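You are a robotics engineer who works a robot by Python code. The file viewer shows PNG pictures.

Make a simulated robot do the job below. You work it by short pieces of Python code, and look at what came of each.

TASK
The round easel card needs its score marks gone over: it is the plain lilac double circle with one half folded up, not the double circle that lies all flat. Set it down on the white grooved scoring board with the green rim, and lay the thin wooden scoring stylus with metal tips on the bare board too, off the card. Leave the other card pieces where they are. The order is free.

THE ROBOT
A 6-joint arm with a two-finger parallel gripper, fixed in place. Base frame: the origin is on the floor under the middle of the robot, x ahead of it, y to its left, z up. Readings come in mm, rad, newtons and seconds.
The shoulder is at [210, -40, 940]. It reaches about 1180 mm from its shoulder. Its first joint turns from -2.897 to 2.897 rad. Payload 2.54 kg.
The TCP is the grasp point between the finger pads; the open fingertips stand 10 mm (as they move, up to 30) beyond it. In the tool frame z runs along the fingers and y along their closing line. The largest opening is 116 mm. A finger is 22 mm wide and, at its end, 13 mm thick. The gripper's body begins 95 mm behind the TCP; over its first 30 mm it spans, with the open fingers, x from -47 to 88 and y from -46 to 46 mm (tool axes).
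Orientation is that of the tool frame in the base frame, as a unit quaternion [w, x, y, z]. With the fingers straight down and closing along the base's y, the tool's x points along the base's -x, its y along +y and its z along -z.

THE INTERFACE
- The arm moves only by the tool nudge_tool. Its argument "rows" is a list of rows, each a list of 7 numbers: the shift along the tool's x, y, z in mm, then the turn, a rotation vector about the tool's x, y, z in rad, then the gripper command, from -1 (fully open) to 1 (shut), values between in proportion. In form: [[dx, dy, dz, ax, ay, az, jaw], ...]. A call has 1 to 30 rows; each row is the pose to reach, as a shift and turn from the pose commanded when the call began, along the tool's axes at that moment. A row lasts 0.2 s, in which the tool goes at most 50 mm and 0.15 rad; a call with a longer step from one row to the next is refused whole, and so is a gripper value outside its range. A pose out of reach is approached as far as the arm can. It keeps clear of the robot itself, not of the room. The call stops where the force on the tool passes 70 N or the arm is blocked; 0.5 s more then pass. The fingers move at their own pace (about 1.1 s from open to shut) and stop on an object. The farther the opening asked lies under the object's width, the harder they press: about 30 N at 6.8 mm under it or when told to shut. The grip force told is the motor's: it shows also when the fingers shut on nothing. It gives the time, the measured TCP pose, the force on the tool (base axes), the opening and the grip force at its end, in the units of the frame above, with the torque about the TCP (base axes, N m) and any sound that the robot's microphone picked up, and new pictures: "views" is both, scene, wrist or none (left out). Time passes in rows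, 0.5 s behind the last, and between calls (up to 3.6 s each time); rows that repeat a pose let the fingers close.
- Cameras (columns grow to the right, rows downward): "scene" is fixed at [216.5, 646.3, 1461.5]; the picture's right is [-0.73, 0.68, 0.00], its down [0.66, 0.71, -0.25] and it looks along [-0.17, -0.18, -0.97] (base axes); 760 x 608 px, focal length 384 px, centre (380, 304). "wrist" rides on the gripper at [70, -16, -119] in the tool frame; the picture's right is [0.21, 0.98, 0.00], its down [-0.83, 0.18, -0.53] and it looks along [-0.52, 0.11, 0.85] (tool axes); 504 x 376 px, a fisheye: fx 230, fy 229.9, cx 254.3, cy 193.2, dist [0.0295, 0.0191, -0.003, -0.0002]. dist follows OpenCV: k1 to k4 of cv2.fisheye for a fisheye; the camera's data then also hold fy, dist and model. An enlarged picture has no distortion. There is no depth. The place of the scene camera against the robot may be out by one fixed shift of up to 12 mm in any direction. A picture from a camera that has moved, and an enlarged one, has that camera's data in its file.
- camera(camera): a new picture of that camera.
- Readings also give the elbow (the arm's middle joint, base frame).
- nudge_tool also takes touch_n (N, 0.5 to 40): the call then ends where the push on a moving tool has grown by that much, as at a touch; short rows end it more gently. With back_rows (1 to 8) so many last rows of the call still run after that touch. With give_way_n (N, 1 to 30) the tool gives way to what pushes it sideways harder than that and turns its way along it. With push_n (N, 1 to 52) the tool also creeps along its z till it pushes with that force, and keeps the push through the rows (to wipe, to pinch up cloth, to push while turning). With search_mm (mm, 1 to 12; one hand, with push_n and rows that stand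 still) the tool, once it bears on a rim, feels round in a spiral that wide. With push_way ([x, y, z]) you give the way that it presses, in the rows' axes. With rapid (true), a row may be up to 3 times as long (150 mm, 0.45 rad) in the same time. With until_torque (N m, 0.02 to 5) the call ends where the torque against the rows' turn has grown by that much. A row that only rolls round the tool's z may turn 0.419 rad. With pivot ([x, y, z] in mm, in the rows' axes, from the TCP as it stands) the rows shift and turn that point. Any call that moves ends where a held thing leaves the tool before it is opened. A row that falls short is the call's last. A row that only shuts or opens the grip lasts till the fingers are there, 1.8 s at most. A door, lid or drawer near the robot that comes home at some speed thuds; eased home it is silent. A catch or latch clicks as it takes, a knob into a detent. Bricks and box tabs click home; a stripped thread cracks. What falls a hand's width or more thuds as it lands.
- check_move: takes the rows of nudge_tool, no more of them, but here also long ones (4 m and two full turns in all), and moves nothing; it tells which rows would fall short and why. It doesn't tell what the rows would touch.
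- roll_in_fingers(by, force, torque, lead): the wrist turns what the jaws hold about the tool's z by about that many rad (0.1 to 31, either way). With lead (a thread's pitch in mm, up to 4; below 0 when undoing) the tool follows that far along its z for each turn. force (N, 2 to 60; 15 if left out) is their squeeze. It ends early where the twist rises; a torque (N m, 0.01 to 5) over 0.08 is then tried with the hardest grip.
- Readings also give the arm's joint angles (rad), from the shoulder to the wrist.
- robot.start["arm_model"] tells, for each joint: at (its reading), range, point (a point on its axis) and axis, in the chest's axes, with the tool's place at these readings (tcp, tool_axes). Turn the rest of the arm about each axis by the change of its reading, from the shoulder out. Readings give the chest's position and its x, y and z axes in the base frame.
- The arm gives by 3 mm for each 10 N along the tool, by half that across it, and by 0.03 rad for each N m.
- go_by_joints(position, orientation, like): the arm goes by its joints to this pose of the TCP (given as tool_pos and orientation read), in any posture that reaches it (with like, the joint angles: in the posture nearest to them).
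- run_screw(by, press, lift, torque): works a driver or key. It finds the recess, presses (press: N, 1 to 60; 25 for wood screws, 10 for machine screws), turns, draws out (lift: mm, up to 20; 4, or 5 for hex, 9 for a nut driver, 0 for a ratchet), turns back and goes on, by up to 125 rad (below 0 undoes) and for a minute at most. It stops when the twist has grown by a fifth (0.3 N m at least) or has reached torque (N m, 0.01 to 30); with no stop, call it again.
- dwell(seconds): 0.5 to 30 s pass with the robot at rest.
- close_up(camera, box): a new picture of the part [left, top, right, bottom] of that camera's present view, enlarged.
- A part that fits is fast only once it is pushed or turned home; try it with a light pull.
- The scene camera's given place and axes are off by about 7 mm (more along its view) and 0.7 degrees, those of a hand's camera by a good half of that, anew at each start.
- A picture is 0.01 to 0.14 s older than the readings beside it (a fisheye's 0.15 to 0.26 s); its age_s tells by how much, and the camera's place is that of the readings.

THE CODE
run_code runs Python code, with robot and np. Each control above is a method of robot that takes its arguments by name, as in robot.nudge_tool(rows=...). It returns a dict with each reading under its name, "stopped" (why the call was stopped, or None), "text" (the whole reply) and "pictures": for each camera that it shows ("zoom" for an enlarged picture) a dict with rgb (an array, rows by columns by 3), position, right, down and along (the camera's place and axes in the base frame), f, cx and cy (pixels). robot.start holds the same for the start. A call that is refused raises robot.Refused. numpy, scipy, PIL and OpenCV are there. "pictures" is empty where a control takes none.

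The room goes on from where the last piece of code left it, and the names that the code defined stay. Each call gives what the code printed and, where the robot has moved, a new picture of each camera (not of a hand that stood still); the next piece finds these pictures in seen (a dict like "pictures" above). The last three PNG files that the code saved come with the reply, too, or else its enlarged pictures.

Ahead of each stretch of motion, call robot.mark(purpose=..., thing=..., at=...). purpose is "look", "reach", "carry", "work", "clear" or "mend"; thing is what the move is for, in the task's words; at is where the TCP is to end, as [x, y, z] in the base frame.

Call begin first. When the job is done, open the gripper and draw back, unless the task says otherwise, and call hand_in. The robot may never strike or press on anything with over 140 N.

Request:
begin()

```text
The code runs in /workdir/runs/start0.
time: 0.0
tool_pos: [59.5, 385.1, 1033.1]
orientation: [0.001, 0.0, 1.0, 0.0]
ft_force: [0.5, 0.1, 0.3]
torque: [-0.03, 0.01, 0.01]
finger_gap: 116.0
gripper_force: 0.1
joint angles: [-1.913, -0.068, 0.0, 1.838, 0.0, 1.571, 1.913]
elbow: [219.3, -65.8, 1383.6]
chest position: [210.4, 0.7, 939.2]
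chest axes: [[1.0, 0.0, -0.0004], [0.0, 1.0, -0.0006], [0.0004, 0.0006, 1.0]]
at 0 s; pictures: scene, wrist
```

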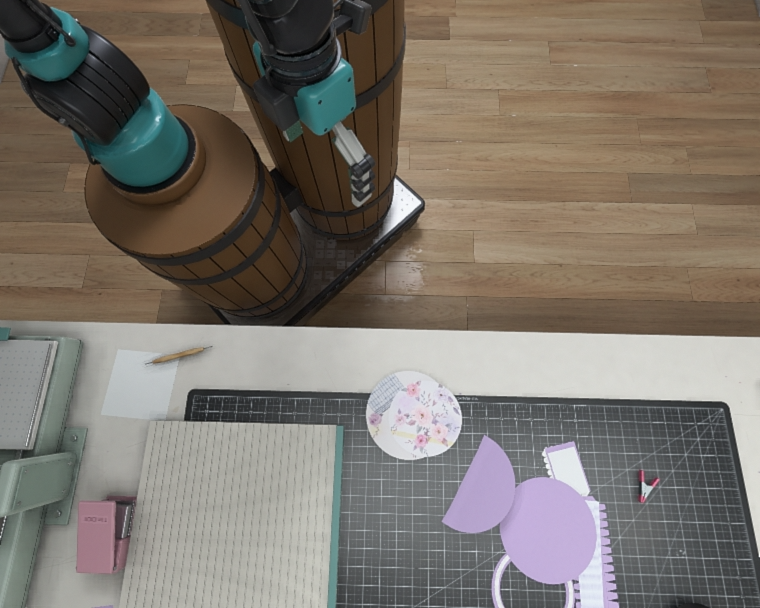

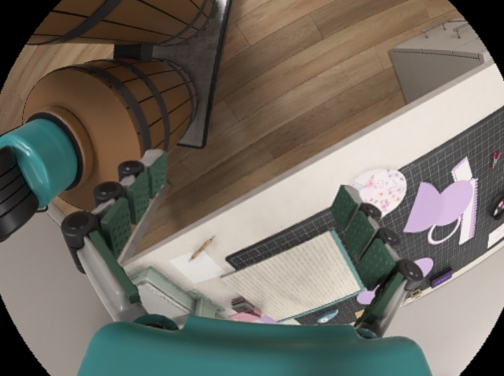

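```python
import numpy as np, cv2
from PIL import Image
s=robot.start
print(s.keys())
for k,v in s.items():
    if k not in('pictures','text'): print(k,v)
for k,p in s['pictures'].items():
    print(k,{a:b for a,b in p.items() if a!='rgb'})
z=robot.close_up(camera='scene',box=[420,400,640,608])
Image.fromarray(z['pictures']['zoom']['rgb']).save('a.png')
print({a:b for a,b in z['pictures']['zoom'].items() if a!='rgb'}, z['pictures']['zoom']['rgb'].shape)
z=robot.close_up(camera='scene',box=[90,310,250,438])
Image.fromarray(z['pictures']['zoom']['rgb']).save('b.png')
z=robot.close_up(camera='wrist',box=[330,140,504,320])
Image.fromarray(z['pictures']['zoom']['rgb']).save('c.png')
```

```text
dict_keys(['stopped', 'text', 'time', 'tool_pos', 'orientation', 'ft_force', 'torque', 'finger_gap', 'gripper_force', 'joint angles', 'elbow', 'chest position', 'chest axes', 'pictures', 'arm_model'])
stopped None
time 0.0
tool_pos [59.5, 385.1, 1033.1]
orientation [0.001, 0.0, 1.0, 0.0]
ft_force [0.5, 0.1, 0.3]
torque [-0.03, 0.01, 0.01]
finger_gap 116.0
gripper_force 0.1
joint angles [-1.913, -0.068, 0.0, 1.838, 0.0, 1.571, 1.913]
elbow [219.3, -65.8, 1383.6]
chest position [210.4, 0.7, 939.2]
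chest axes [[1.0, 0.0, -0.0004], [0.0, 1.0, -0.0006], [0.0004, 0.0006, 1.0]]
arm_model {'at': [-1.91253, -0.06859, 0.0, 1.8387, -0.00017, 1.57045, 1.91271], 'range': [[-2.86234, 2.86234], [-0.90757, 1.46608], [0.0, 0.0], [0.48869, 2.9147], [-2.86234, 2.86234], [-2.00713, 2.00713], [-3.00197, 3.00197]], 'point': [[-0.3, -40.5, -159.3], [-0.3, -40.6, 0.7], [2.7, -49.3, 134.0], [9.7, -69.6, 444.9], [-117.8, 289.2, 340.6], [-151.4, 383.4, 340.6], [-151.3, 383.5, 275.6]], 'axis': [[0.0004, 0.0006, -1.0], [0.0, 0.0, 0.0], [0.0, 0.0, 0.0], [0.0, 0.0, 0.0], [-0.3352, 0.9422, 0.0004], [-0.9422, -0.3352, -0.0008], [0.0004, 0.001, -1.0]], 'slides': [False, False, False, False, False, False, False], 'tcp': [-151.2, 383.7, 95.6], 'tool_axes': [[-1.0, 0.0001, -0.0004], [0.0001, 1.0, 0.001], [0.0004, 0.001, -1.0]]}
scene {'position': array([ 216.5,  646.3, 1461.5]), 'right': array([-0.729 ,  0.6845,  0.    ]), 'down': array([ 0.6626,  0.7058, -0.2507]), 'along': array([-0.1716, -0.1828, -0.9681]), 'f': 384.1, 'cx': 380.0, 'cy': 304.0, 'age_s': 0.097}
wrist {'position': array([ -12.1,  370.4, 1152.6]), 'right': array([-2.153e-01,  9.765e-01,  1.000e-04]), 'down': array([0.8254, 0.1819, 0.5343]), 'along': array([ 0.5218,  0.1151, -0.8453]), 'f': 230.0, 'cx': 254.3, 'cy': 193.2, 'fy': 229.9, 'dist': array([ 0.0295,  0.0191, -0.003 , -0.0002]), 'model': 'fisheye', 'age_s': 0.167}
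{'position': array([ 216.5,  646.3, 1461.5]), 'right': array([-0.729 ,  0.6845,  0.    ]), 'down': array([ 0.6626,  0.7058, -0.2507]), 'along': array([-0.1716, -0.1828, -0.9681]), 'f': 1122.6, 'cx': -58.5, 'cy': -280.6, 'age_s': 0.097} (608, 760, 3)
at 0 s; pictures: a.png, b.png, c.png
```

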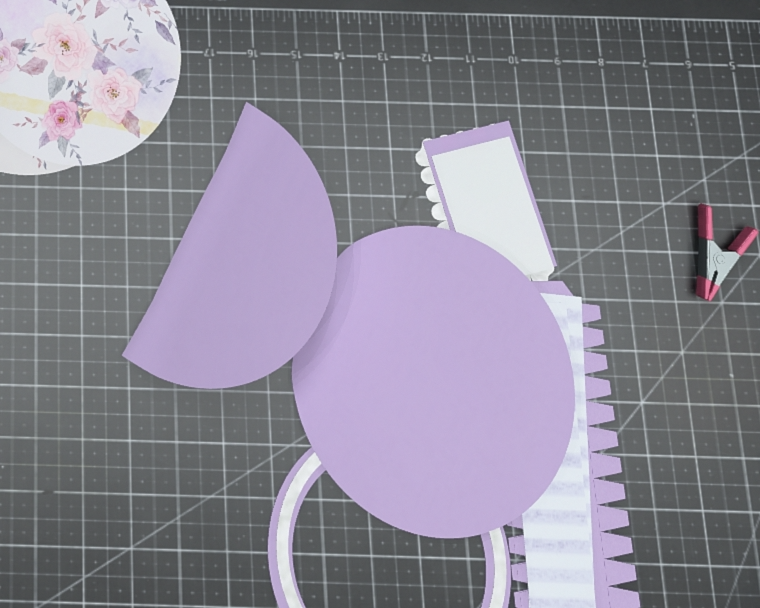

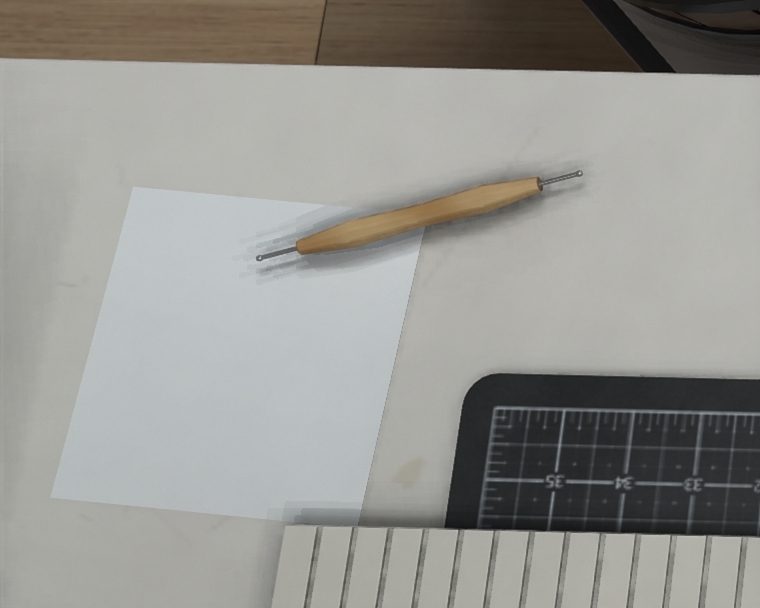

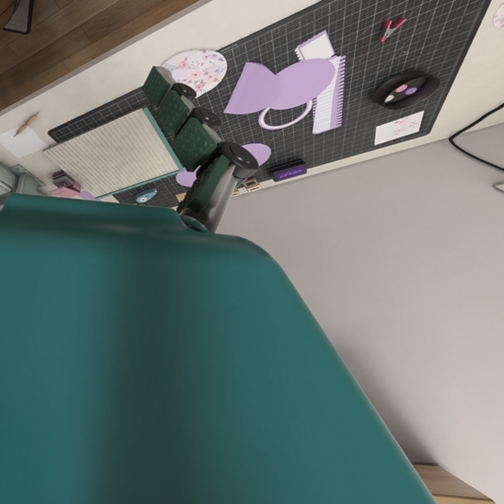

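```python
def ray(p,u,v):
    x=(u-p['cx'])/p['f']; y=(v-p['cy'])/p.get('fy',p['f'])
    if p.get('model')=='fisheye':
        td=np.hypot(x,y); k=p['dist']; t=td
        for _ in range(30):
            t=td/(1+k[0]*t**2+k[1]*t**4+k[2]*t**6+k[3]*t**8)
        d=np.array([np.sin(t)*x/td,np.sin(t)*y/td,np.cos(t)])
    else: d=np.array([x,y,1.])
    d=d[0]*np.array(p['right'])+d[1]*np.array(p['down'])+d[2]*np.array(p['along'])
    return np.array(p['position'],float),d/np.linalg.norm(d)
def onz(p,u,v,z):
    o,d=ray(p,u,v); return o+d*(z-o[2])/d[2]
def proj(p,X):
    X=np.atleast_2d(X)-np.array(p['position'])
    c=np.stack([X@np.array(p['right']),X@np.array(p['down']),X@np.array(p['along'])],-1)
    if p.get('model')=='fisheye':
        r=np.hypot(c[...,0],c[...,1])+1e-9; t=np.arctan2(r,c[...,2]); k=p['dist']
        td=t*(1+k[0]*t**2+k[1]*t**4+k[2]*t**6+k[3]*t**8)
        return np.stack([p['cx']+p['f']*td*c[...,0]/r,p['cy']+p['fy']*td*c[...,1]/r],-1)
    return np.stack([p['cx']+p['f']*c[...,0]/c[...,2],p['cy']+p['f']*c[...,1]/c[...,2]],-1)
def tri(*rs):
    A=np.zeros((3,3));b=np.zeros(3)
    for o,d in rs:
        M=np.eye(3)-np.outer(d,d);A+=M;b+=M@o
    X=np.linalg.solve(A,b)
    return X,[np.linalg.norm(np.cross(X-o,d)) for o,d in rs]
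def zoom(cam,box,name=None):
    p=robot.close_up(camera=cam,box=box)['pictures']['zoom']
    if name: Image.fromarray(p['rgb']).save(name)
    return p
np.set_printoptions(precision=1,suppress=True)
S0=s['pictures']['scene'];W0=s['pictures']['wrist']
sA=zoom('scene',[420,400,640,608]); sB=zoom('scene',[90,310,250,438])
wA=zoom('wrist',[400,160,490,250],'a.png')
wB=zoom('wrist',[165,215,245,295],'b.png')
wC=zoom('wrist',[220,210,400,350],'c.png')
for w in (wA,wB,wC): print({a:b for a,b in w.items() if a!='rgb'})
```

```text
{'position': array([ -12.1,  370.4, 1152.6]), 'right': array([-0.2,  1. ,  0. ]), 'down': array([0.8, 0.2, 0.5]), 'along': array([ 0.5,  0.1, -0.8]), 'f': 616.5, 'cx': -445.0, 'cy': 203.1, 'age_s': 0.167}
{'position': array([ -12.1,  370.4, 1152.6]), 'right': array([-0.2,  1. ,  0. ]), 'down': array([0.8, 0.2, 0.5]), 'along': array([ 0.5,  0.1, -0.8]), 'f': 1260.1, 'cx': 550.8, 'cy': -119.8, 'age_s': 0.167}
{'position': array([ -12.1,  370.4, 1152.6]), 'right': array([-0.2,  1. ,  0. ]), 'down': array([0.8, 0.2, 0.5]), 'along': array([ 0.5,  0.1, -0.8]), 'f': 488.6, 'cx': 85.2, 'cy': 8.4, 'age_s': 0.167}
at 0 s; pictures: a.png, b.png, c.png
```

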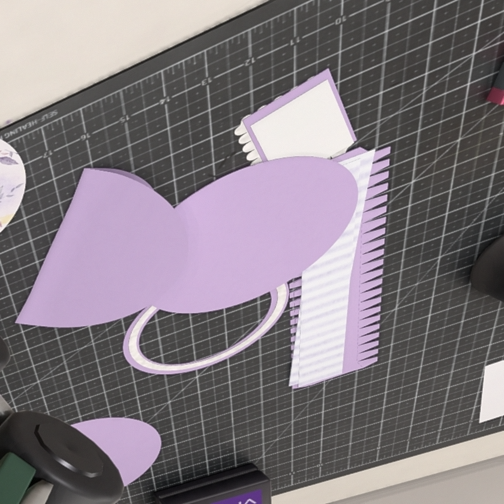

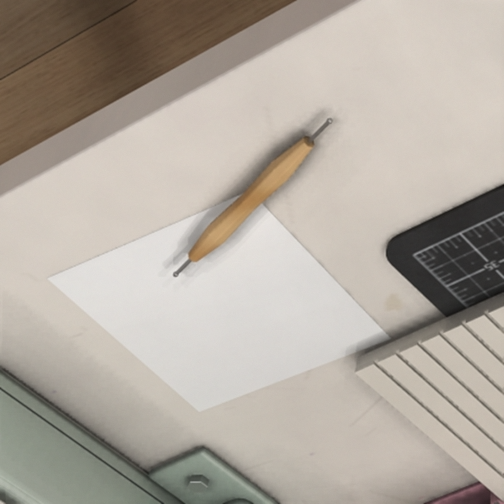

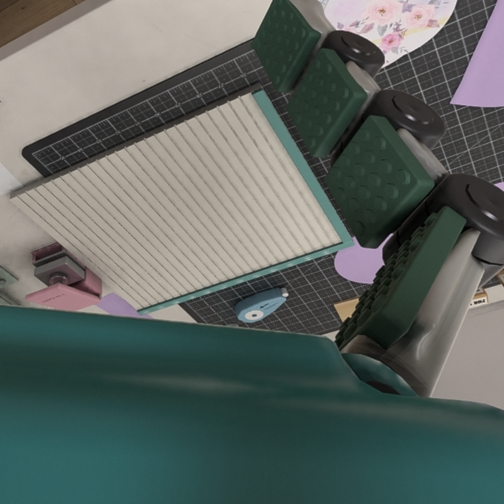

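```python
def T(n,p1,a,p2,b):
    X,e=tri(ray(p1,*a),ray(p2,*b)); print(n,X,np.array(e)); return X
T('tipL',sB,(259,258),wB,(175.5,274))
T('tipR',sB,(579.5,173.5),wB,(330,121))
T('paper1',sB,(133,187),wB,(48,278))
T('paper2',sB,(51,497),wB,(198,411))
T('board c',sB,(286,526),wB,(356,372))
T('matgrid',sB,(495,408),wB,(413,255))
T('fold1',sA,(247,102),wA,(85,168))
T('fold2',sA,(122,355),wA,(16,323))
T('tag',sA,(510,121),wA,(329,69))
T('tag2',sA,(423,141),wA,(242,120))
T('strip',sA,(582,297),wA,(375,150))
T('board2',S0,(343,426),wC,(262,90))
sC=zoom('scene',[100,400,360,608],'a.png')
sD=zoom('scene',[430,425,570,545],'b.png')
wD=zoom('wrist',[400,172,456,238],'c.png')
```

```text
tipL [482.9 300.9 754.4] [0.3 0.3]
tipR [373.4 358.9 753.2] [0. 0.]
paper1 [505.1 241.4 749.2] [0.5 0.5]
paper2 [594.  317.9 747.7] [0.9 0.9]
board c [529.9 392.1 759.1] [0. 0.]
matgrid [451.7 407.2 749.9] [0.3 0.3]
fold1 [120.7 810.8 745.7] [2.4 2.4]
fold2 [273.6 856.4 744.5] [1.7 1.7]
tag [ 14.8 926.4 744.5] [4.3 4.3]
tag2 [ 60.9 898.3 744.1] [3.7 3.7]
strip [  59.6 1017.7  742.9] [4.9 4.9]
board2 [289.8 629.6 760. ] [0.3 0.3]
at 0 s; pictures: a.png, b.png, c.png
```

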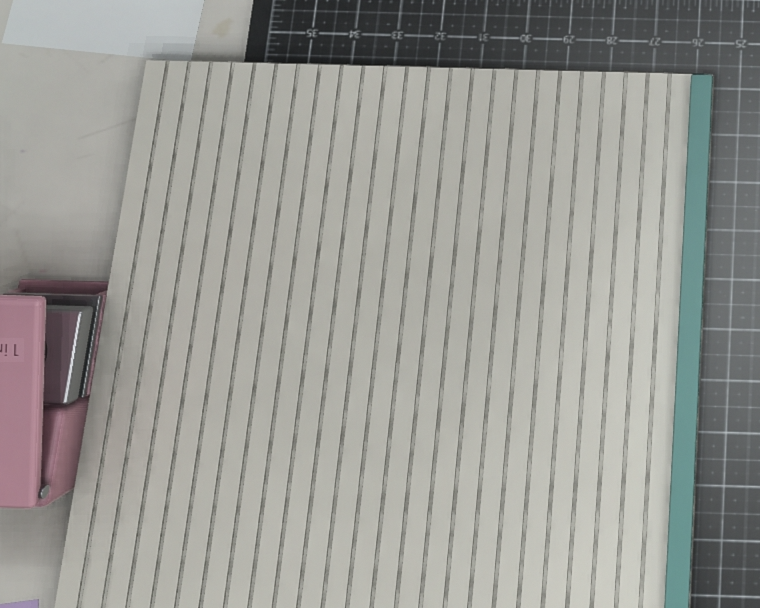

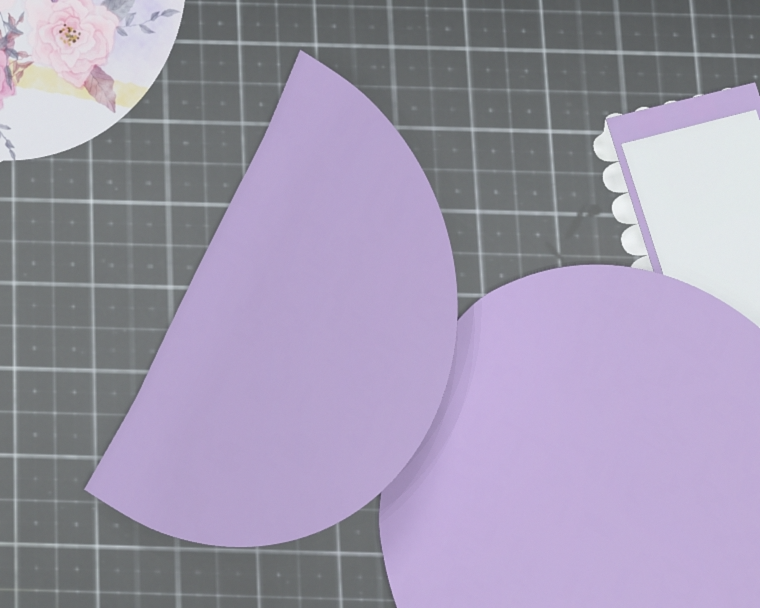

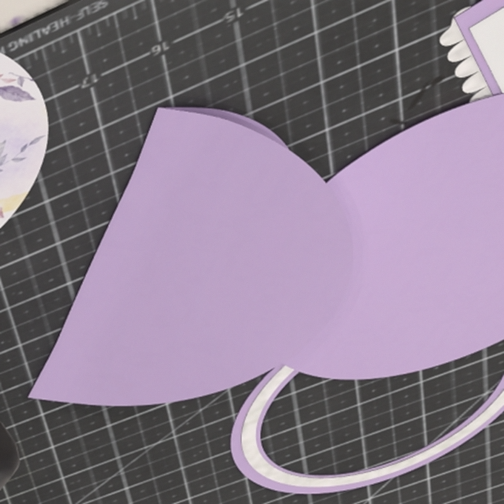

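```python
for n,uv in dict(c1=(11,193),c2=(262,90),c3=(353,243),c4=(143,314)).items(): print(n,onz(wC,*uv,759))
def lilac(p):
    im=p['rgb'].astype(int); return ((im[...,2]-im[...,1])>22)&((im[...,0]-im[...,1])>8)
F1s=onz(sD,301,50,750);F2s=onz(sD,85,489,750);print(F1s,F2s,np.linalg.norm(F1s-F2s))
F1w=onz(wD,158,108,750);F2w=onz(wD,29,398,750);print(F1w,F2w,np.linalg.norm(F1w-F2w))
# flat circle
pts=[(400,226),(470,237),(540,292),(575,400),(555,480),(500,526),(450,538),(380,518),(320,455),(293,380)]
P=np.array([onz(sA,*q,751) for q in pts]);A=np.c_[2*P[:,:2],np.ones(len(P))];c=np.linalg.lstsq(A,(P[:,:2]**2).sum(1),rcond=None)[0];print('circle',c[:2],np.sqrt(c[2]+c[0]**2+c[1]**2), np.linalg.norm(P[:,:2]-c[:2],axis=1))
# mat grid pitch
print(np.linalg.norm(onz(sA,209,53,750)-onz(sA,688,66,750))/11)
def flap(F1,F2,th,n=40):
    M=(F1+F2)/2;a=(F2-F1);R=np.linalg.norm(a)/2;a/=2*R;b=np.cross([0,0,1],a)
    t=np.linspace(0,np.pi,n)
    return M+R*(-np.cos(t)[:,None]*a+np.sin(t)[:,None]*(np.cos(th)*b+np.sin(th)*np.array([0,0,1])))
for p,F,nm in((sD,(F1s,F2s),'a.png'),(wD,(F1w,F2w),'b.png')):
    im=p['rgb'].copy()
    for th,col in zip((0,15,25,35,45),((255,0,0),(0,255,0),(0,0,255),(255,255,0),(0,255,255))):
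        q=proj(p,flap(*F,np.radians(th)));cv2.polylines(im,[q.round().astype(np.int32)],False,col,1)
    Image.fromarray(im).save(nm)
```

```text
c1 [517.8 392.1 759. ]
c2 [290.8 630.1 759. ]
c3 [522.8 863.6 759. ]
c4 [767.7 635.6 759. ]
[119.3 810.9 750. ] [271.9 855.9 750. ] 159.11689290090453
[121.6 804.3 750. ] [271.4 848.4 750. ] 156.21123965708873
circle [150.6 984.6] 79.42659674758654 [79.9 78.8 79.3 79.3 80.3 79.  79.5 79.4 78.5 80.2]
26.365502082494583
at 0 s; pictures: a.png, b.png
```

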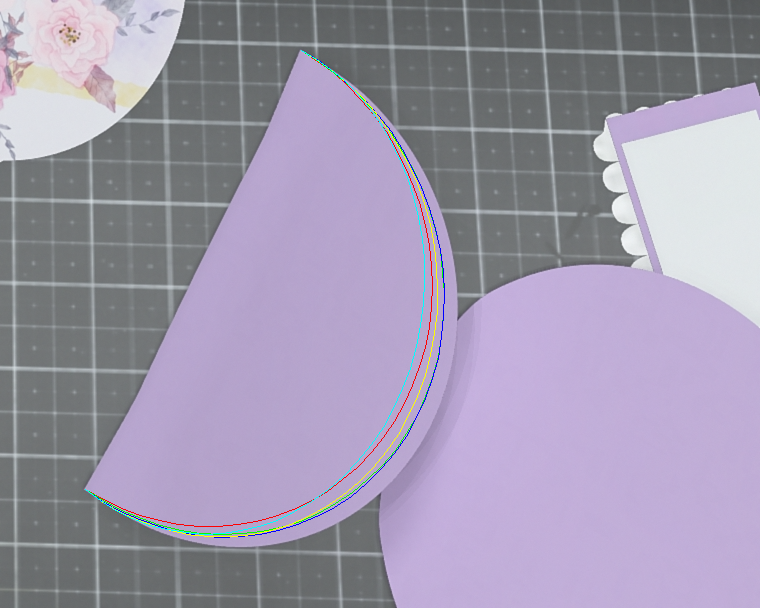

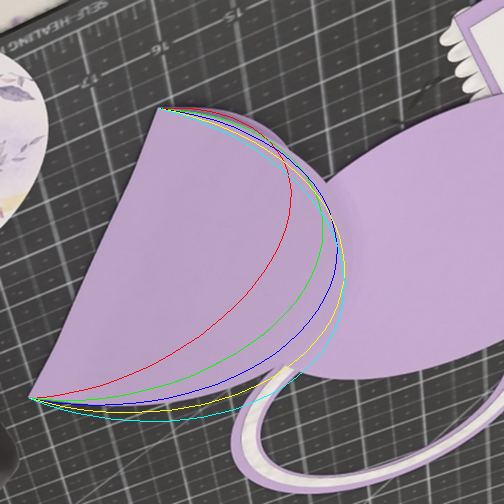

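```python
g1=zoom('scene',[250,60,410,220],'a.png')
g2=zoom('wrist',[50,130,200,330],'b.png')
g3=zoom('wrist',[300,160,440,340],'c.png')
from scipy.spatial.transform import Rotation as Rot
def qR(q): return Rot.from_quat([q[1],q[2],q[3],q[0]]).as_matrix()
print(proj(g1,np.array(s['tool_pos'])))
```

```text
[[378.2 387.5]]
at 0 s; pictures: a.png, b.png, c.png
```

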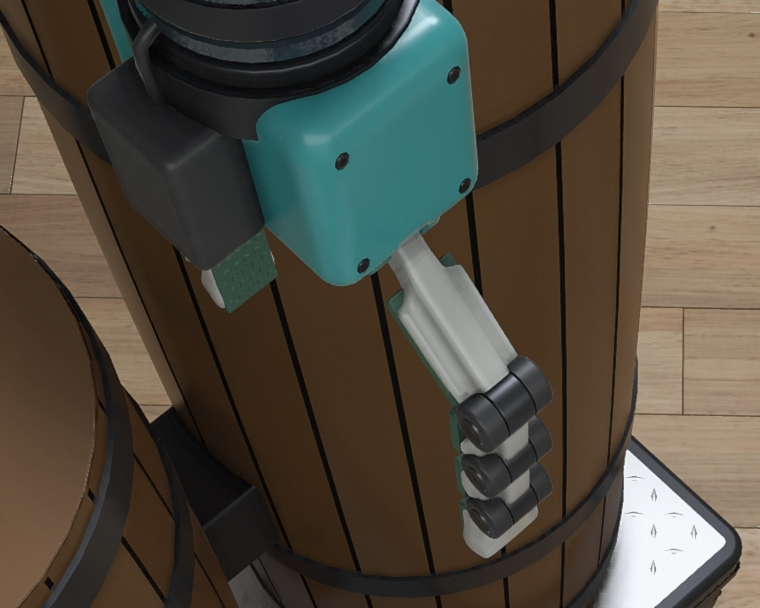

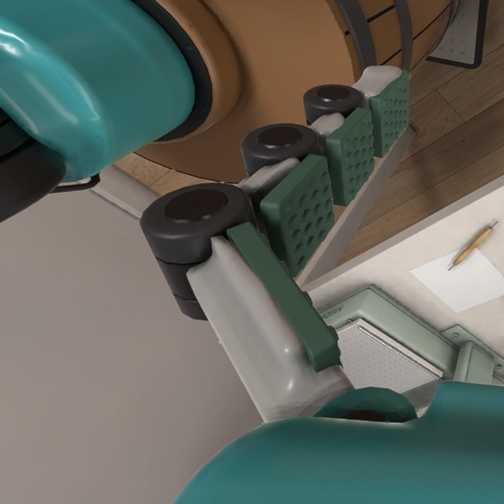

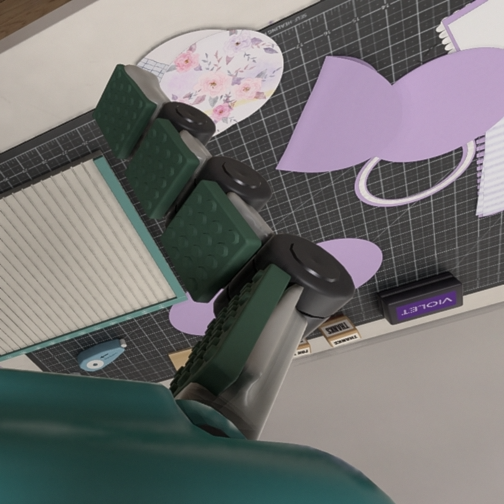

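```python
def totool(p,st):
    R=qR(st['orientation']);t=np.array(st['tool_pos'])
    q=dict(p);q['position']=R.T@(np.array(p['position'])-t)
    for k in('right','down','along'): q[k]=R.T@np.array(p[k])
    return q
def onplane(p,u,v,ax,val):
    o,d=ray(p,u,v); return o+d*(val-o[ax])/d[ax]
a=totool(g2,s);b=totool(g3,s)
print(a['position'])
for uv in[(408,70),(409,124),(381,100),(383,156),(372,110),(374,162),(340,148),(340,205),(326,157),(334,226),(274,207),(291,275)]: print('L',uv,onplane(a,*uv,1,-58))
for uv in[(120,65),(94,113),(152,115),(121,160),(158,118),(126,170),(200,170),(157,220),(207,180),(162,232),(260,245),(200,300)]: print('R',uv,onplane(b,*uv,1,58))
tipL=np.array([482.9,300.9,754.4]);tipR=np.array([373.4,358.9,753.2])
print((tipL+tipR)/2,np.linalg.norm(tipL-tipR),np.degrees(np.arctan2(*(tipL-tipR)[1::-1])))
sE=zoom('scene',[140,325,220,389],'a.png')
```

```text
[  71.4  -14.7 -119.6]
L (408, 70) [  9.5 -58.   12. ]
L (409, 124) [-13.6 -58.   13.6]
L (381, 100) [  9.3 -58.  -11.9]
L (383, 156) [-11.5 -58.  -11.8]
L (372, 110) [  9.2 -58.  -18.4]
L (374, 162) [ -9.1 -58.  -18.7]
L (340, 148) [  8.4 -58.  -37.4]
L (340, 205) [ -7.9 -58.  -40.2]
L (326, 157) [ 10.  -58.  -43.8]
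L (334, 226) [-11.8 -58.  -44.1]
L (274, 207) [ 11.2 -58.  -62.6]
L (291, 275) [ -8.8 -58.  -62.2]
R (120, 65) [12.7 58.   6.2]
R (94, 113) [-7.8 58.   7.4]
R (152, 115) [ 12.2  58.  -20.2]
R (121, 160) [ -6.3  58.  -18.3]
R (158, 118) [ 13.3  58.  -23. ]
R (126, 170) [ -6.3  58.  -22.6]
R (200, 170) [ 14.7  58.  -44.3]
R (157, 220) [ -4.4  58.  -42.5]
R (207, 180) [ 14.7  58.  -47.5]
R (162, 232) [ -4.8  58.  -45.9]
R (260, 245) [ 16.   58.  -65.5]
R (200, 300) [ -4.  58. -64.]
[428.1 329.9 753.8] 123.91807777721539 -27.909290283868256
at 0 s; pictures: a.png
```

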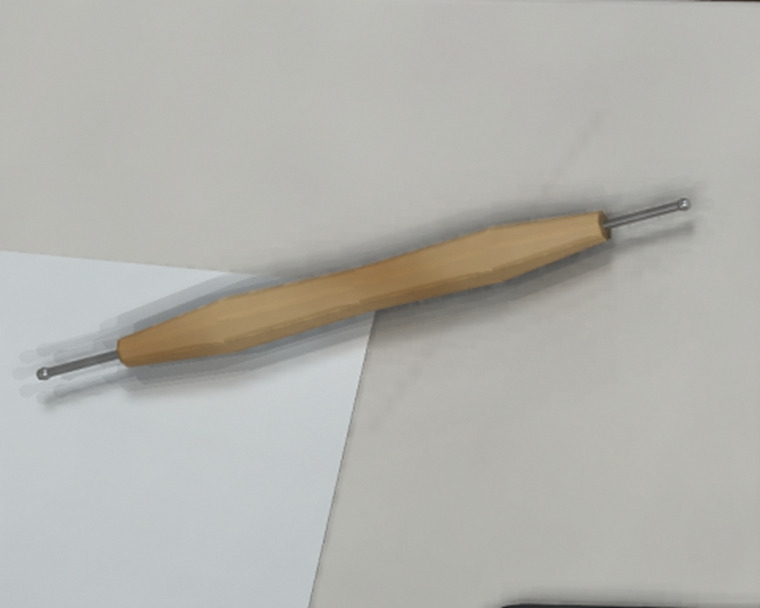

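```python
def avgzoom(cam,box,n=6):
    ps=[zoom(cam,box) for _ in range(n)]
    p=dict(ps[0]);p['rgb']=np.mean([q['rgb'].astype(float) for q in ps],0);return p
def stretch(p,lo,hi,sig=1.0):
    g=cv2.GaussianBlur(p['rgb'].astype(np.float32).mean(2),(0,0),sig)
    return np.clip((g-lo)/(hi-lo)*255,0,255).astype(np.uint8)
sD2=avgzoom('scene',[430,425,570,545]);wD2=avgzoom('wrist',[400,172,456,238])
print(sD2['rgb'][300,300],sD2['rgb'][450,600],wD2['rgb'][250,200],wD2['rgb'][250,450])
m=sD2['rgb'][300,300].mean();Image.fromarray(stretch(sD2,m-14,m+16)).save('a.png')
m=wD2['rgb'][250,200].mean();Image.fromarray(cv2.resize(stretch(wD2,m-12,m+14),None,fx=1.6,fy=1.6)).save('b.png')
```

```text
[181.7 164.5 204. ] [192.7 173.7 215.8] [193.3 167.3 204. ] [205.7 178.5 215. ]
at 0 s; pictures: a.png, b.png
```

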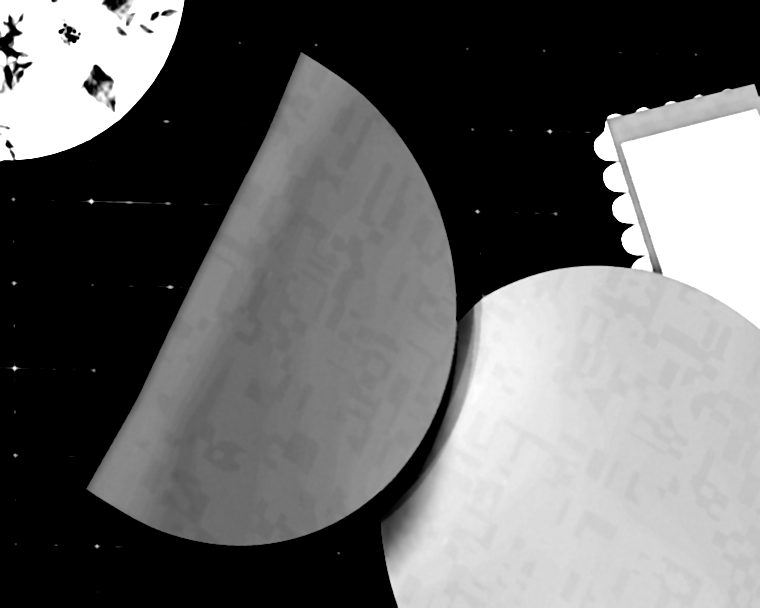

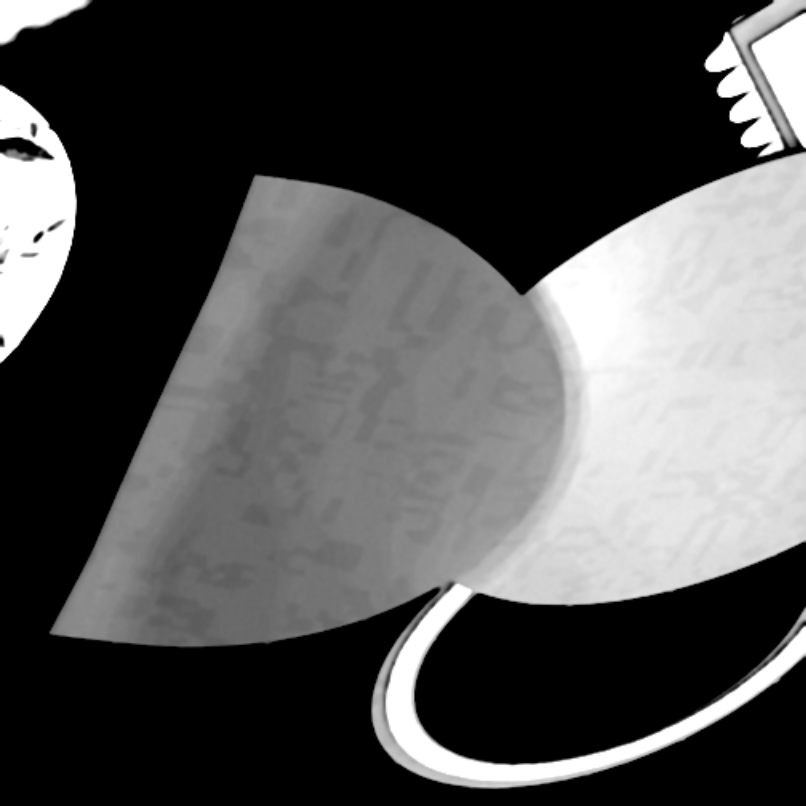

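```python
def ortho(p,x0,y0,w,h,z,res=0.5):
    xs=x0+np.arange(int(w/res))*res; ys=y0+h-np.arange(int(h/res))*res
    X,Y=np.meshgrid(xs,ys);P=np.stack([X,Y,np.full_like(X,z)],-1).reshape(-1,3)
    q=proj(p,P).reshape(X.shape+(2,)).astype(np.float32)-0.5
    return cv2.remap(p['rgb'].astype(np.float32),q[...,0],q[...,1],cv2.INTER_LINEAR).astype(np.uint8)
sF=avgzoom('scene',[400,400,640,592],3);wF=avgzoom('wrist',[395,160,485,250],3)
o1=ortho(sF,20,740,340,380,750);o2=ortho(wF,20,740,340,380,750)
Image.fromarray(np.hstack([o1,o2])).save('a.png')
```

```text
at 0 s; pictures: a.png
```

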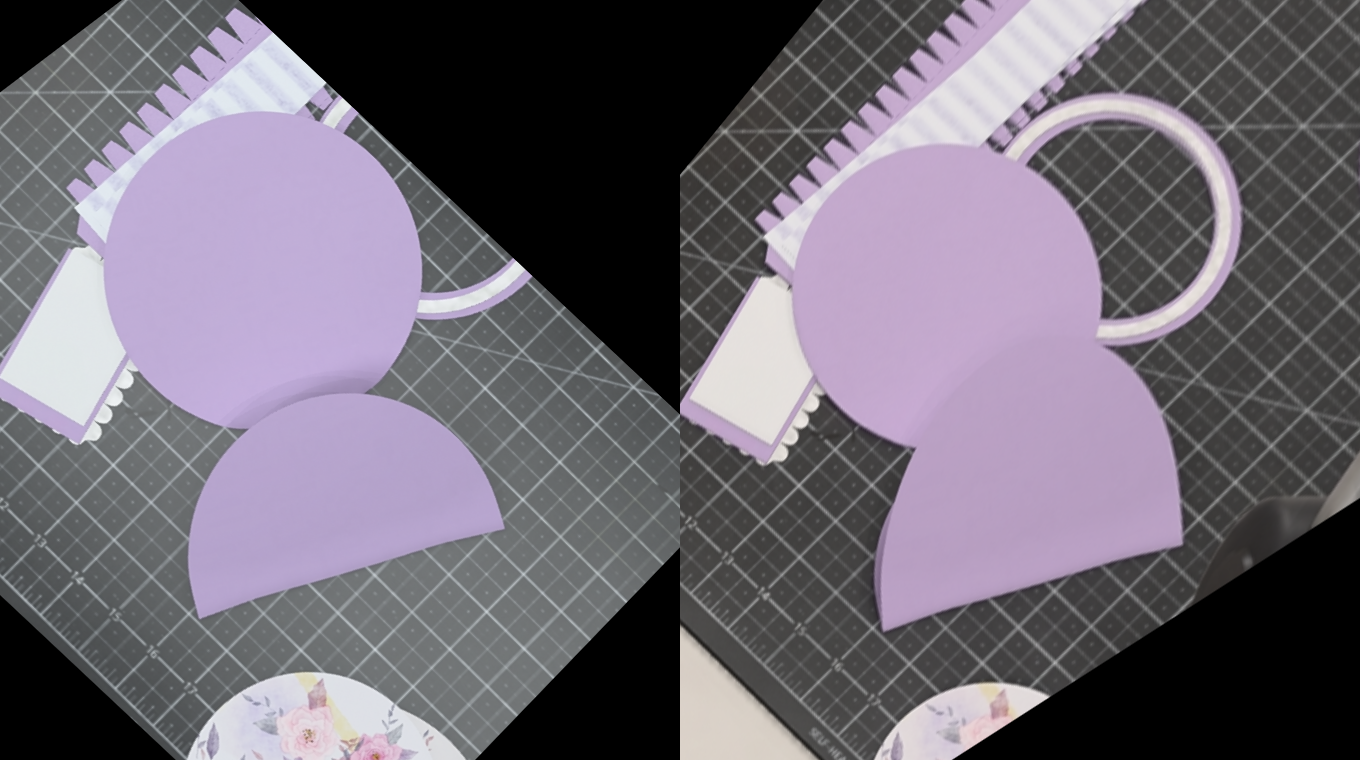

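```python
from scipy.optimize import least_squares
src=np.float32([[885-680,630],[1183-680,545],[775-680,462],[765-680,236],[1020-680,160]])
dst=np.float32([[199,618],[504,529],[82,444],[77,207],[332,127]])
Aff,_=cv2.estimateAffine2D(dst,src,method=cv2.LMEDS)
Aff=np.linalg.lstsq(np.c_[dst,np.ones(5)],src,rcond=None)[0].T
def hp(o):
    g=o.astype(np.float32).mean(2);g=cv2.GaussianBlur(g,(0,0),1.5)-cv2.GaussianBlur(g,(0,0),6);return np.clip(g,-10,15)
H=np.vstack([Aff,[0,0,1]]).astype(np.float32)
def matmask(o):
    g=cv2.GaussianBlur(o,(0,0),4).astype(float).mean(2);m=((g<140)&(o.sum(2)>0)).astype(np.uint8);return cv2.erode(m,np.ones((15,15),np.uint8))
m2=matmask(o2);m2[480:,490:]=0
h1=hp(o1)*matmask(o1);h2=hp(o2)*m2
cc,H=cv2.findTransformECC(h1,h2,H,cv2.MOTION_HOMOGRAPHY,(3,200,1e-6),m2,3);print(cc)
o2w=cv2.warpPerspective(o2,H,(680,760),flags=cv2.INTER_LINEAR+cv2.WARP_INVERSE_MAP)
Image.fromarray(((o1.astype(int)+o2w)//2).astype(np.uint8)).resize((1020,1140)).save('a.png')
def o2w_(x,y): return np.array([20+x*.5,740+380-y*.5,750])
def contour(o):
    im=cv2.GaussianBlur(o,(0,0),1).astype(int);m=((im[...,2]-im[...,1])>18).astype(np.uint8)
    c=max(cv2.findContours(m,cv2.RETR_EXTERNAL,cv2.CHAIN_APPROX_NONE)[0],key=len)[:,0];return c
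c1=contour(o1);c2=contour(o2w)
C1=np.array([o2w_(*q) for q in c1]);C2=np.array([o2w_(*q) for q in c2])
oS=np.array(S0['position']);oW=np.array(W0['position'])
F1=o2w_(199,618);F2=o2w_(504,529);M=(F1+F2)/2;av=(F2-F1)/np.linalg.norm(F2-F1);bv=np.cross([0,0,1],av)
sel=[i for i in range(len(c1)) if c1[i][1]>395 and c1[i][0]>185 and (C1[i]-M)@bv<85][::14]
for i in sel:
    hs=np.arange(-3,60,.25);P=C1[i]+(oS-C1[i])*(hs/(oS[2]-750))[:,None]
    Q=oW+(P-oW)*((750-oW[2])/(P[:,2]-oW[2]))[:,None]
    d=np.min(np.linalg.norm(Q[:,None]-C2[None],axis=2),1)
    js=[j for j in range(1,len(d)-1) if d[j]<.45 and d[j]==d[max(0,j-12):j+12].min()]
    print(c1[i],[(round((P[j]-M)@av,1),round((P[j]-M)@bv,1),hs[j]) for j in js][:3])
```

```text
Traceback (most recent call last):
  File "code9", line 14, in <module>
    cc,H=cv2.findTransformECC(h1,h2,H,cv2.MOTION_HOMOGRAPHY,(3,200,1e-6),m2,3);print(cc)
         ~~~~~~~~~~~~~~~~~~~~^^^^^^^^^^^^^^^^^^^^^^^^^^^^^^^^^^^^^^^^^^^^^^^^^
cv2.error: OpenCV(4.12.0) :-1: error: (-5:Bad argument) in function 'findTransformECC'
> Overload resolution failed:
>  - Layout of the output array warpMatrix is incompatible with cv::Mat
>  - findTransformECC() takes at most 6 arguments (7 given)
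>  - Expected Ptr<cv::UMat> for argument 'warpMatrix'
>  - findTransformECC() takes at most 6 arguments (7 given)
at 0 s; pictures: none, as the robot has not moved
```

```python
H=np.ascontiguousarray(H,dtype=np.float32)
cc,H=cv2.findTransformECC(h1.astype(np.float32),h2.astype(np.float32),H,cv2.MOTION_HOMOGRAPHY,(3,200,1e-6),m2,3);print(cc)
o2w=cv2.warpPerspective(o2,H,(680,760),flags=cv2.INTER_LINEAR+cv2.WARP_INVERSE_MAP)
Image.fromarray(((o1.astype(int)+o2w)//2).astype(np.uint8)).resize((1020,1140)).save('a.png')
def o2w_(x,y): return np.array([20+x*.5,740+380-y*.5,750])
def contour(o):
    im=cv2.GaussianBlur(o,(0,0),1).astype(int);m=((im[...,2]-im[...,1])>18).astype(np.uint8)
    c=max(cv2.findContours(m,cv2.RETR_EXTERNAL,cv2.CHAIN_APPROX_NONE)[0],key=len)[:,0];return c
c1=contour(o1);c2=contour(o2w)
C1=np.array([o2w_(*q) for q in c1]);C2=np.array([o2w_(*q) for q in c2])
oS=np.array(S0['position']);oW=np.array(W0['position'])
F1=o2w_(199,618);F2=o2w_(504,529);M=(F1+F2)/2;av=(F2-F1)/np.linalg.norm(F2-F1);bv=np.cross([0,0,1],av)
sel=[i for i in range(len(c1)) if c1[i][1]>390 and c1[i][0]>185 and (C1[i]-M)@bv<92][::14]
for i in sel:
    hs=np.arange(-3,60,.25);P=C1[i]+(oS-C1[i])*(hs/(oS[2]-750))[:,None]
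    Q=oW+(P-oW)*((750-oW[2])/(P[:,2]-oW[2]))[:,None]
    d=np.min(np.linalg.norm(Q[:,None]-C2[None],axis=2),1)
    js=[j for j in range(1,len(d)-1) if d[j]<.45 and d[j]==d[max(0,j-12):j+12].min()]
    print(c1[i],[(round(float((P[j]-M)@av),1),round(float((P[j]-M)@bv),1),float(hs[j])) for j in js][:3])
```

```text
0.7566097553920667
[211 423] [(-46.3, 91.5, 1.0)]
[225 427] [(-40.2, 87.7, 1.0)]
[239 428] []
[238 438] []
[226 451] []
[215 465] [(-50.2, 68.9, 6.25)]
[207 479] [(-55.4, 58.5, 20.25)]
[200 493] [(-60.5, 51.5, 24.25), (-60.3, 50.2, 28.0)]
[195 507] [(-64.7, 46.3, 22.5)]
[192 521] [(-68.8, 44.8, 8.5), (-68.5, 43.0, 13.75)]
[189 535] [(-72.2, 39.2, 6.5)]
[188 549] [(-74.8, 33.3, 4.5)]
[188 563] [(-76.8, 27.0, 3.25)]
[189 577] [(-78.3, 20.4, 2.25)]
[192 591] [(-78.9, 13.5, 1.5)]
[195 605] [(-79.4, 6.4, 1.5)]
[201 618] [(-78.4, -0.6, 1.25)]
[215 613] [(-71.0, -0.2, 1.25)]
[229 608] [(-63.6, 0.3, 1.0)]
[243 602] [(-56.0, 1.3, 0.75)]
[257 597] [(-48.6, 1.8, 0.75)]
[271 593] [(-41.4, 1.7, 1.0)]
[285 589] [(-34.1, 1.7, 0.75)]
[299 585] [(-26.8, 1.6, 0.75)]
[313 582] [(-19.7, 1.1, 1.0)]
[327 578] [(-12.4, 0.8, 1.75)]
[341 574] [(-5.2, 0.8, 1.75)]
[355 569] [(2.3, 1.5, 0.75)]
[369 565] [(9.5, 1.4, 1.0)]
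[383 561] [(16.8, 1.4, 0.75)]
[397 557] [(24.1, 1.3, 1.0)]
[411 552] [(31.5, 1.8, 0.75)]
[425 548] [(38.8, 1.7, 1.0), (33.5, -12.1, 53.5)]
[439 544] [(46.0, 1.6, 1.0), (41.1, -10.1, 45.75)]
[453 540] [(53.3, 1.7, 0.75), (48.9, -7.9, 37.0)]
[467 537] [(60.4, 1.1, 1.0), (57.0, -5.8, 27.25)]
[481 534] [(67.5, 0.6, 1.0), (65.2, -3.9, 18.0)]
[495 530] [(74.9, 0.6, 0.75), (73.8, -1.3, 8.0)]
[502 522] [(79.1, 3.0, 2.25)]
[498 508] [(78.7, 9.6, 4.75)]
[494 494] [(78.5, 16.4, 6.25)]
[488 480] [(77.0, 22.7, 10.25)]
[480 466] [(74.6, 29.3, 14.0)]
[470 452] [(71.2, 36.0, 18.0)]
[458 438] [(67.0, 43.0, 21.5)]
[444 426] [(61.6, 49.2, 25.25)]
[430 416] [(56.1, 54.7, 28.25), (53.1, 46.6, 51.25)]
[416 408] [(50.4, 59.4, 30.75), (48.8, 54.8, 43.5)]
[402 402] [(44.5, 63.3, 32.75), (43.8, 60.9, 39.25)]
[388 398] []
[374 395] []
at 0 s; pictures: a.png
```

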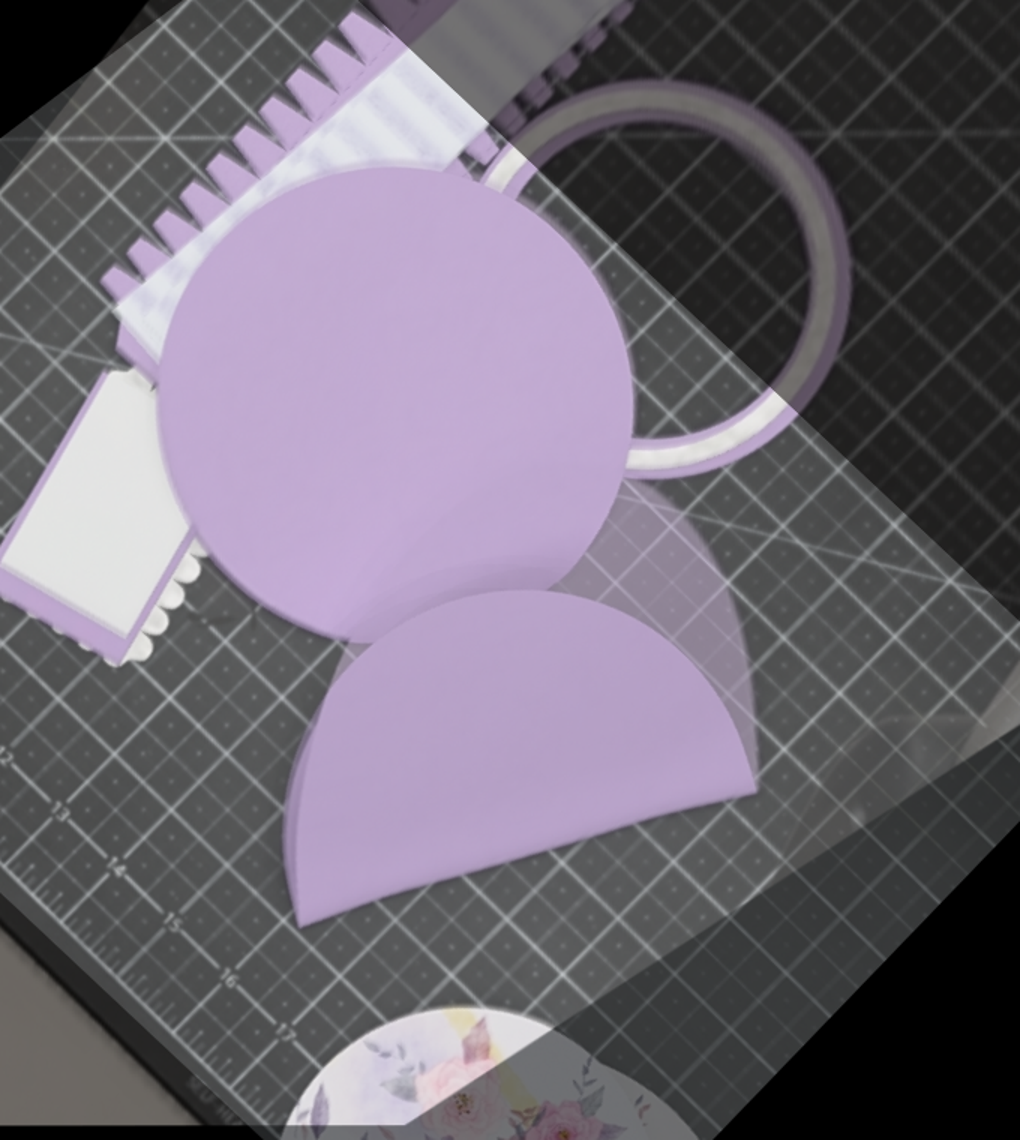

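```python
am=s['arm_model'];CH=np.array(s['chest position']);CA=np.array(s['chest axes']).T
q0=np.array(am['at']);PT=np.array(am['point']);AX=np.array(am['axis'],float);AX[1]=AX[3]=AX[5];RG=np.array(am['range'])
idx=[0,1,3,4,5,6]
def fk(q,full=False):
    R=np.eye(3);t=np.zeros(3);pts=[]
    for i in idx:
        pts.append(CH+CA@(R@PT[i]+t))
        Ri=Rot.from_rotvec(AX[i]/np.linalg.norm(AX[i])*(q[i]-q0[i])).as_matrix()
        t=R@(PT[i]-Ri@PT[i])+t;R=R@Ri
    p=CH+CA@(R@np.array(am['tcp'])+t);Rt=CA@R@np.array(am['tool_axes']).T
    return (p,Rt,pts) if full else (p,Rt)
def ik(p,R,qs):
    def f(x):
        q=np.zeros(7);q[idx]=x;pp,RR=fk(q);return np.r_[pp-p,300*Rot.from_matrix(RR@R.T).as_rotvec()]
    r=least_squares(f,np.clip(np.array(qs)[idx],RG[idx,0]+1e-4,RG[idx,1]-1e-4),bounds=(RG[idx,0],RG[idx,1]));q=np.zeros(7);q[idx]=r.x;return q,np.linalg.norm(r.fun)
print(fk(q0))
UP=np.array([0,0,1.])
def orient(yaw,e,roll,side=-1):
    yaw,e,roll=np.radians([yaw,e,roll]);h=np.array([np.cos(yaw),np.sin(yaw),0]);l=np.cross(UP,h)
    z=np.cos(e)*h-np.sin(e)*UP;u=np.cross(z,l)
    x=side*(np.cos(roll)*l+np.sin(roll)*u);return np.c_[x,np.cross(z,x),z]
def row(p,R,p0,R0,jaw): return list(R0.T@(np.array(p)-p0))+list(Rot.from_matrix(R0.T@R).as_rotvec())+[jaw]
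P0=np.array(s['tool_pos']);R0=qR(s['orientation'])
Mw=M+np.array([1,-3,0]);th=np.radians(28);sv=np.cos(th)*bv+np.sin(th)*UP;nv=np.cross(av,sv)
print(Mw,av,np.degrees(np.arctan2(av[1],av[0])))
for yaw in(-10,0,5,10,15,20):
  for e in(22,28):
    R=orient(yaw,e,24);tip=Mw-32*av+64*sv;p=tip-29*R[:,2]
    q,err=ik(p,R,[-1.9,1.2,0,.6,-1.3,1.5,.7])
    c=robot.check_move(rows=[row(p,R,P0,R0,.5)])
    print(yaw,e,'mis',round(np.degrees(np.arccos(abs(R[:,1]@nv))),1),p,np.round(q,2).tolist(),round(err,1),c['text'][:200])
```

```text
(array([  59.2,  384.5, 1034.6]), array([[-1.,  0.,  0.],
       [ 0.,  1.,  0.],
       [-0.,  0., -1.]]))
[196.8 830.2 750. ] [1.  0.3 0. ] 16.26741807595773
-10 22 mis 8.0 [123.7 880.2 790.9] [-1.9, 1.36, 0.0, 0.49, -1.11, 1.83, 0.69] 81.1 would fall short: row 1 (row 1: joint 5 at its end (1 is at the shoulder); short by 184.0 mm and 0.506 rad; no clear posture reaches the last pose from here)
-10 28 mis 13.5 [125.  880.  793.7] [-1.88, 1.33, 0.0, 0.49, -1.01, 1.82, 0.71] 75.6 would fall short: row 1 (row 1: joint 2, 5 at its end (1 is at the shoulder); short by 84.0 mm and 0.227 rad; no clear posture reaches the last pose from here)
0 22 mis 12.5 [123.3 875.5 790.9] [-1.91, 1.36, 0.0, 0.49, -1.15, 1.75, 0.63] 48.3 would fall short: row 1 (row 1: joint 2 at its end (1 is at the shoulder); short by 55.0 mm and 0.157 rad; no clear posture reaches the last pose from here; it does with the tool turned by [0.192, 0.1
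0 28 mis 17.8 [124.6 875.5 793.7] [-1.89, 1.34, 0.0, 0.49, -1.05, 1.74, 0.62] 44.3 would fall short: row 1 (row 1: joint 2 at its end (1 is at the shoulder); short by 44.0 mm and 0.122 rad; no clear posture reaches the last pose from here; it does with the tool turned by [0.227, 0.1
5 22 mis 14.9 [123.4 873.2 790.9] [-1.91, 1.37, 0.0, 0.49, -1.16, 1.71, 0.59] 31.5 would fall short: row 1 (row 1: joint 2 at its end (1 is at the shoulder); short by 29.0 mm and 0.087 rad; no clear posture reaches the last pose from here; it does with the tool turned by [0.175, 0.2
5 28 mis 20.1 [124.7 873.3 793.7] [-1.9, 1.34, 0.0, 0.49, -1.06, 1.7, 0.58] 28.3 would fall short: row 1 (row 1: joint 2 at its end (1 is at the shoulder); short by 18.0 mm and 0.052 rad; no clear posture reaches the last pose from here; it does with the tool turned by [0.209, 0.2
10 22 mis 17.2 [123.7 870.9 790.9] [-1.91, 1.37, 0.0, 0.49, -1.17, 1.66, 0.56] 14.6 every row is in reach
10 28 mis 22.5 [125.  871.1 793.7] [-1.9, 1.34, 0.0, 0.49, -1.07, 1.65, 0.54] 12.1 every row is in reach
15 22 mis 19.6 [124.2 868.6 790.9] [-1.92, 1.36, 0.0, 0.52, -1.18, 1.61, 0.54] 0.0 every row is in reach
15 28 mis 24.8 [125.5 868.9 793.7] [-1.9, 1.32, 0.0, 0.53, -1.08, 1.59, 0.52] 0.0 every row is in reach
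20 22 mis 21.9 [124.9 866.3 790.9] [-1.92, 1.27, 0.0, 0.67, -1.19, 1.5, 0.58] 0.0 every row is in reach
20 28 mis 27.2 [126.1 866.8 793.7] [-1.9, 1.24, 0.0, 0.68, -1.09, 1.49, 0.54] 0.0 every row is in reach
at 0 s; pictures: scene, wrist
```

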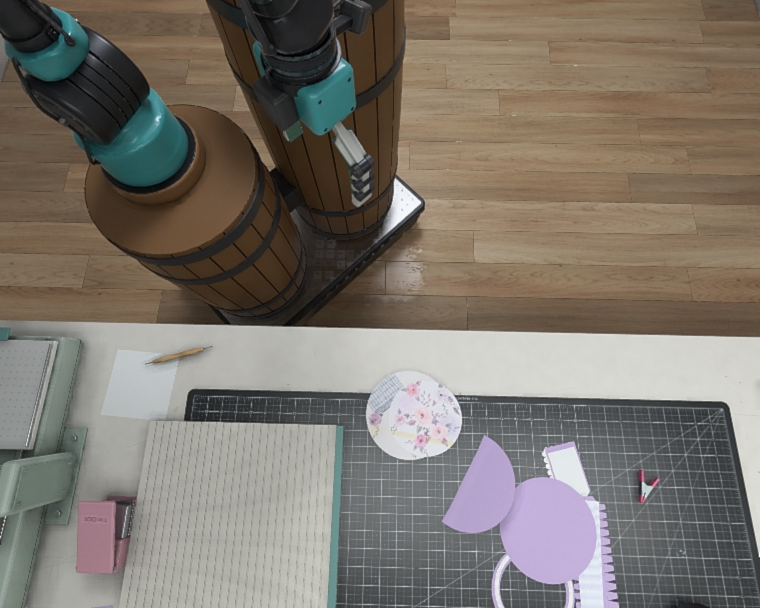

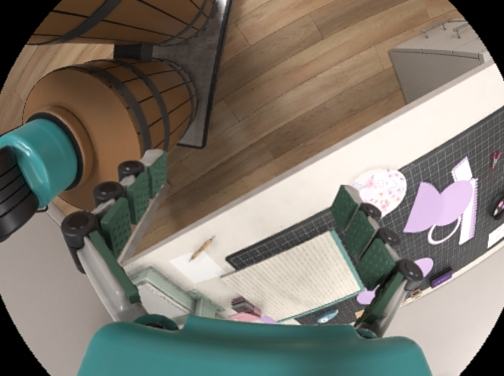

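```python
g4=avgzoom('scene',[250,30,390,142],2)
im=np.clip((g4['rgb']/255)**0.6*255,0,255).astype(np.uint8)
Image.fromarray(im).save('a.png')
def boxdraw(im,p,P,R,xr,yr,zr,col):
    c=np.array([[x,y,z] for x in xr for y in yr for z in zr]);q=proj(p,P+c@R.T).round().astype(int)
    for i in range(8):
        for j in range(i):
            if bin(i^j).count('1')==1: cv2.line(im,tuple(map(int,q[i])),tuple(map(int,q[j])),col,1)
im2=im.copy()
boxdraw(im2,g4,P0,R0,(-47,47),(-46,46),(-95,-150),(255,0,0))
boxdraw(im2,g4,P0,R0,(50,88),(-36,4),(-119,-160),(255,255,0))
Image.fromarray(im2).save('b.png')
gt=totool(g1,s)
for uv in[(464,535),(484,558),(537,527),(228,312),(277,275)]: print(uv,onplane(gt,*uv,2,10))
```

```text
(464, 535) [-12.6  55.7  10. ]
(484, 558) [-13.4  66.6  10. ]
(537, 527) [ 7.2 70.2 10. ]
(228, 312) [-14.6 -64.5  10. ]
(277, 275) [  7.6 -64.3  10. ]
at 0 s; pictures: a.png, b.png
```

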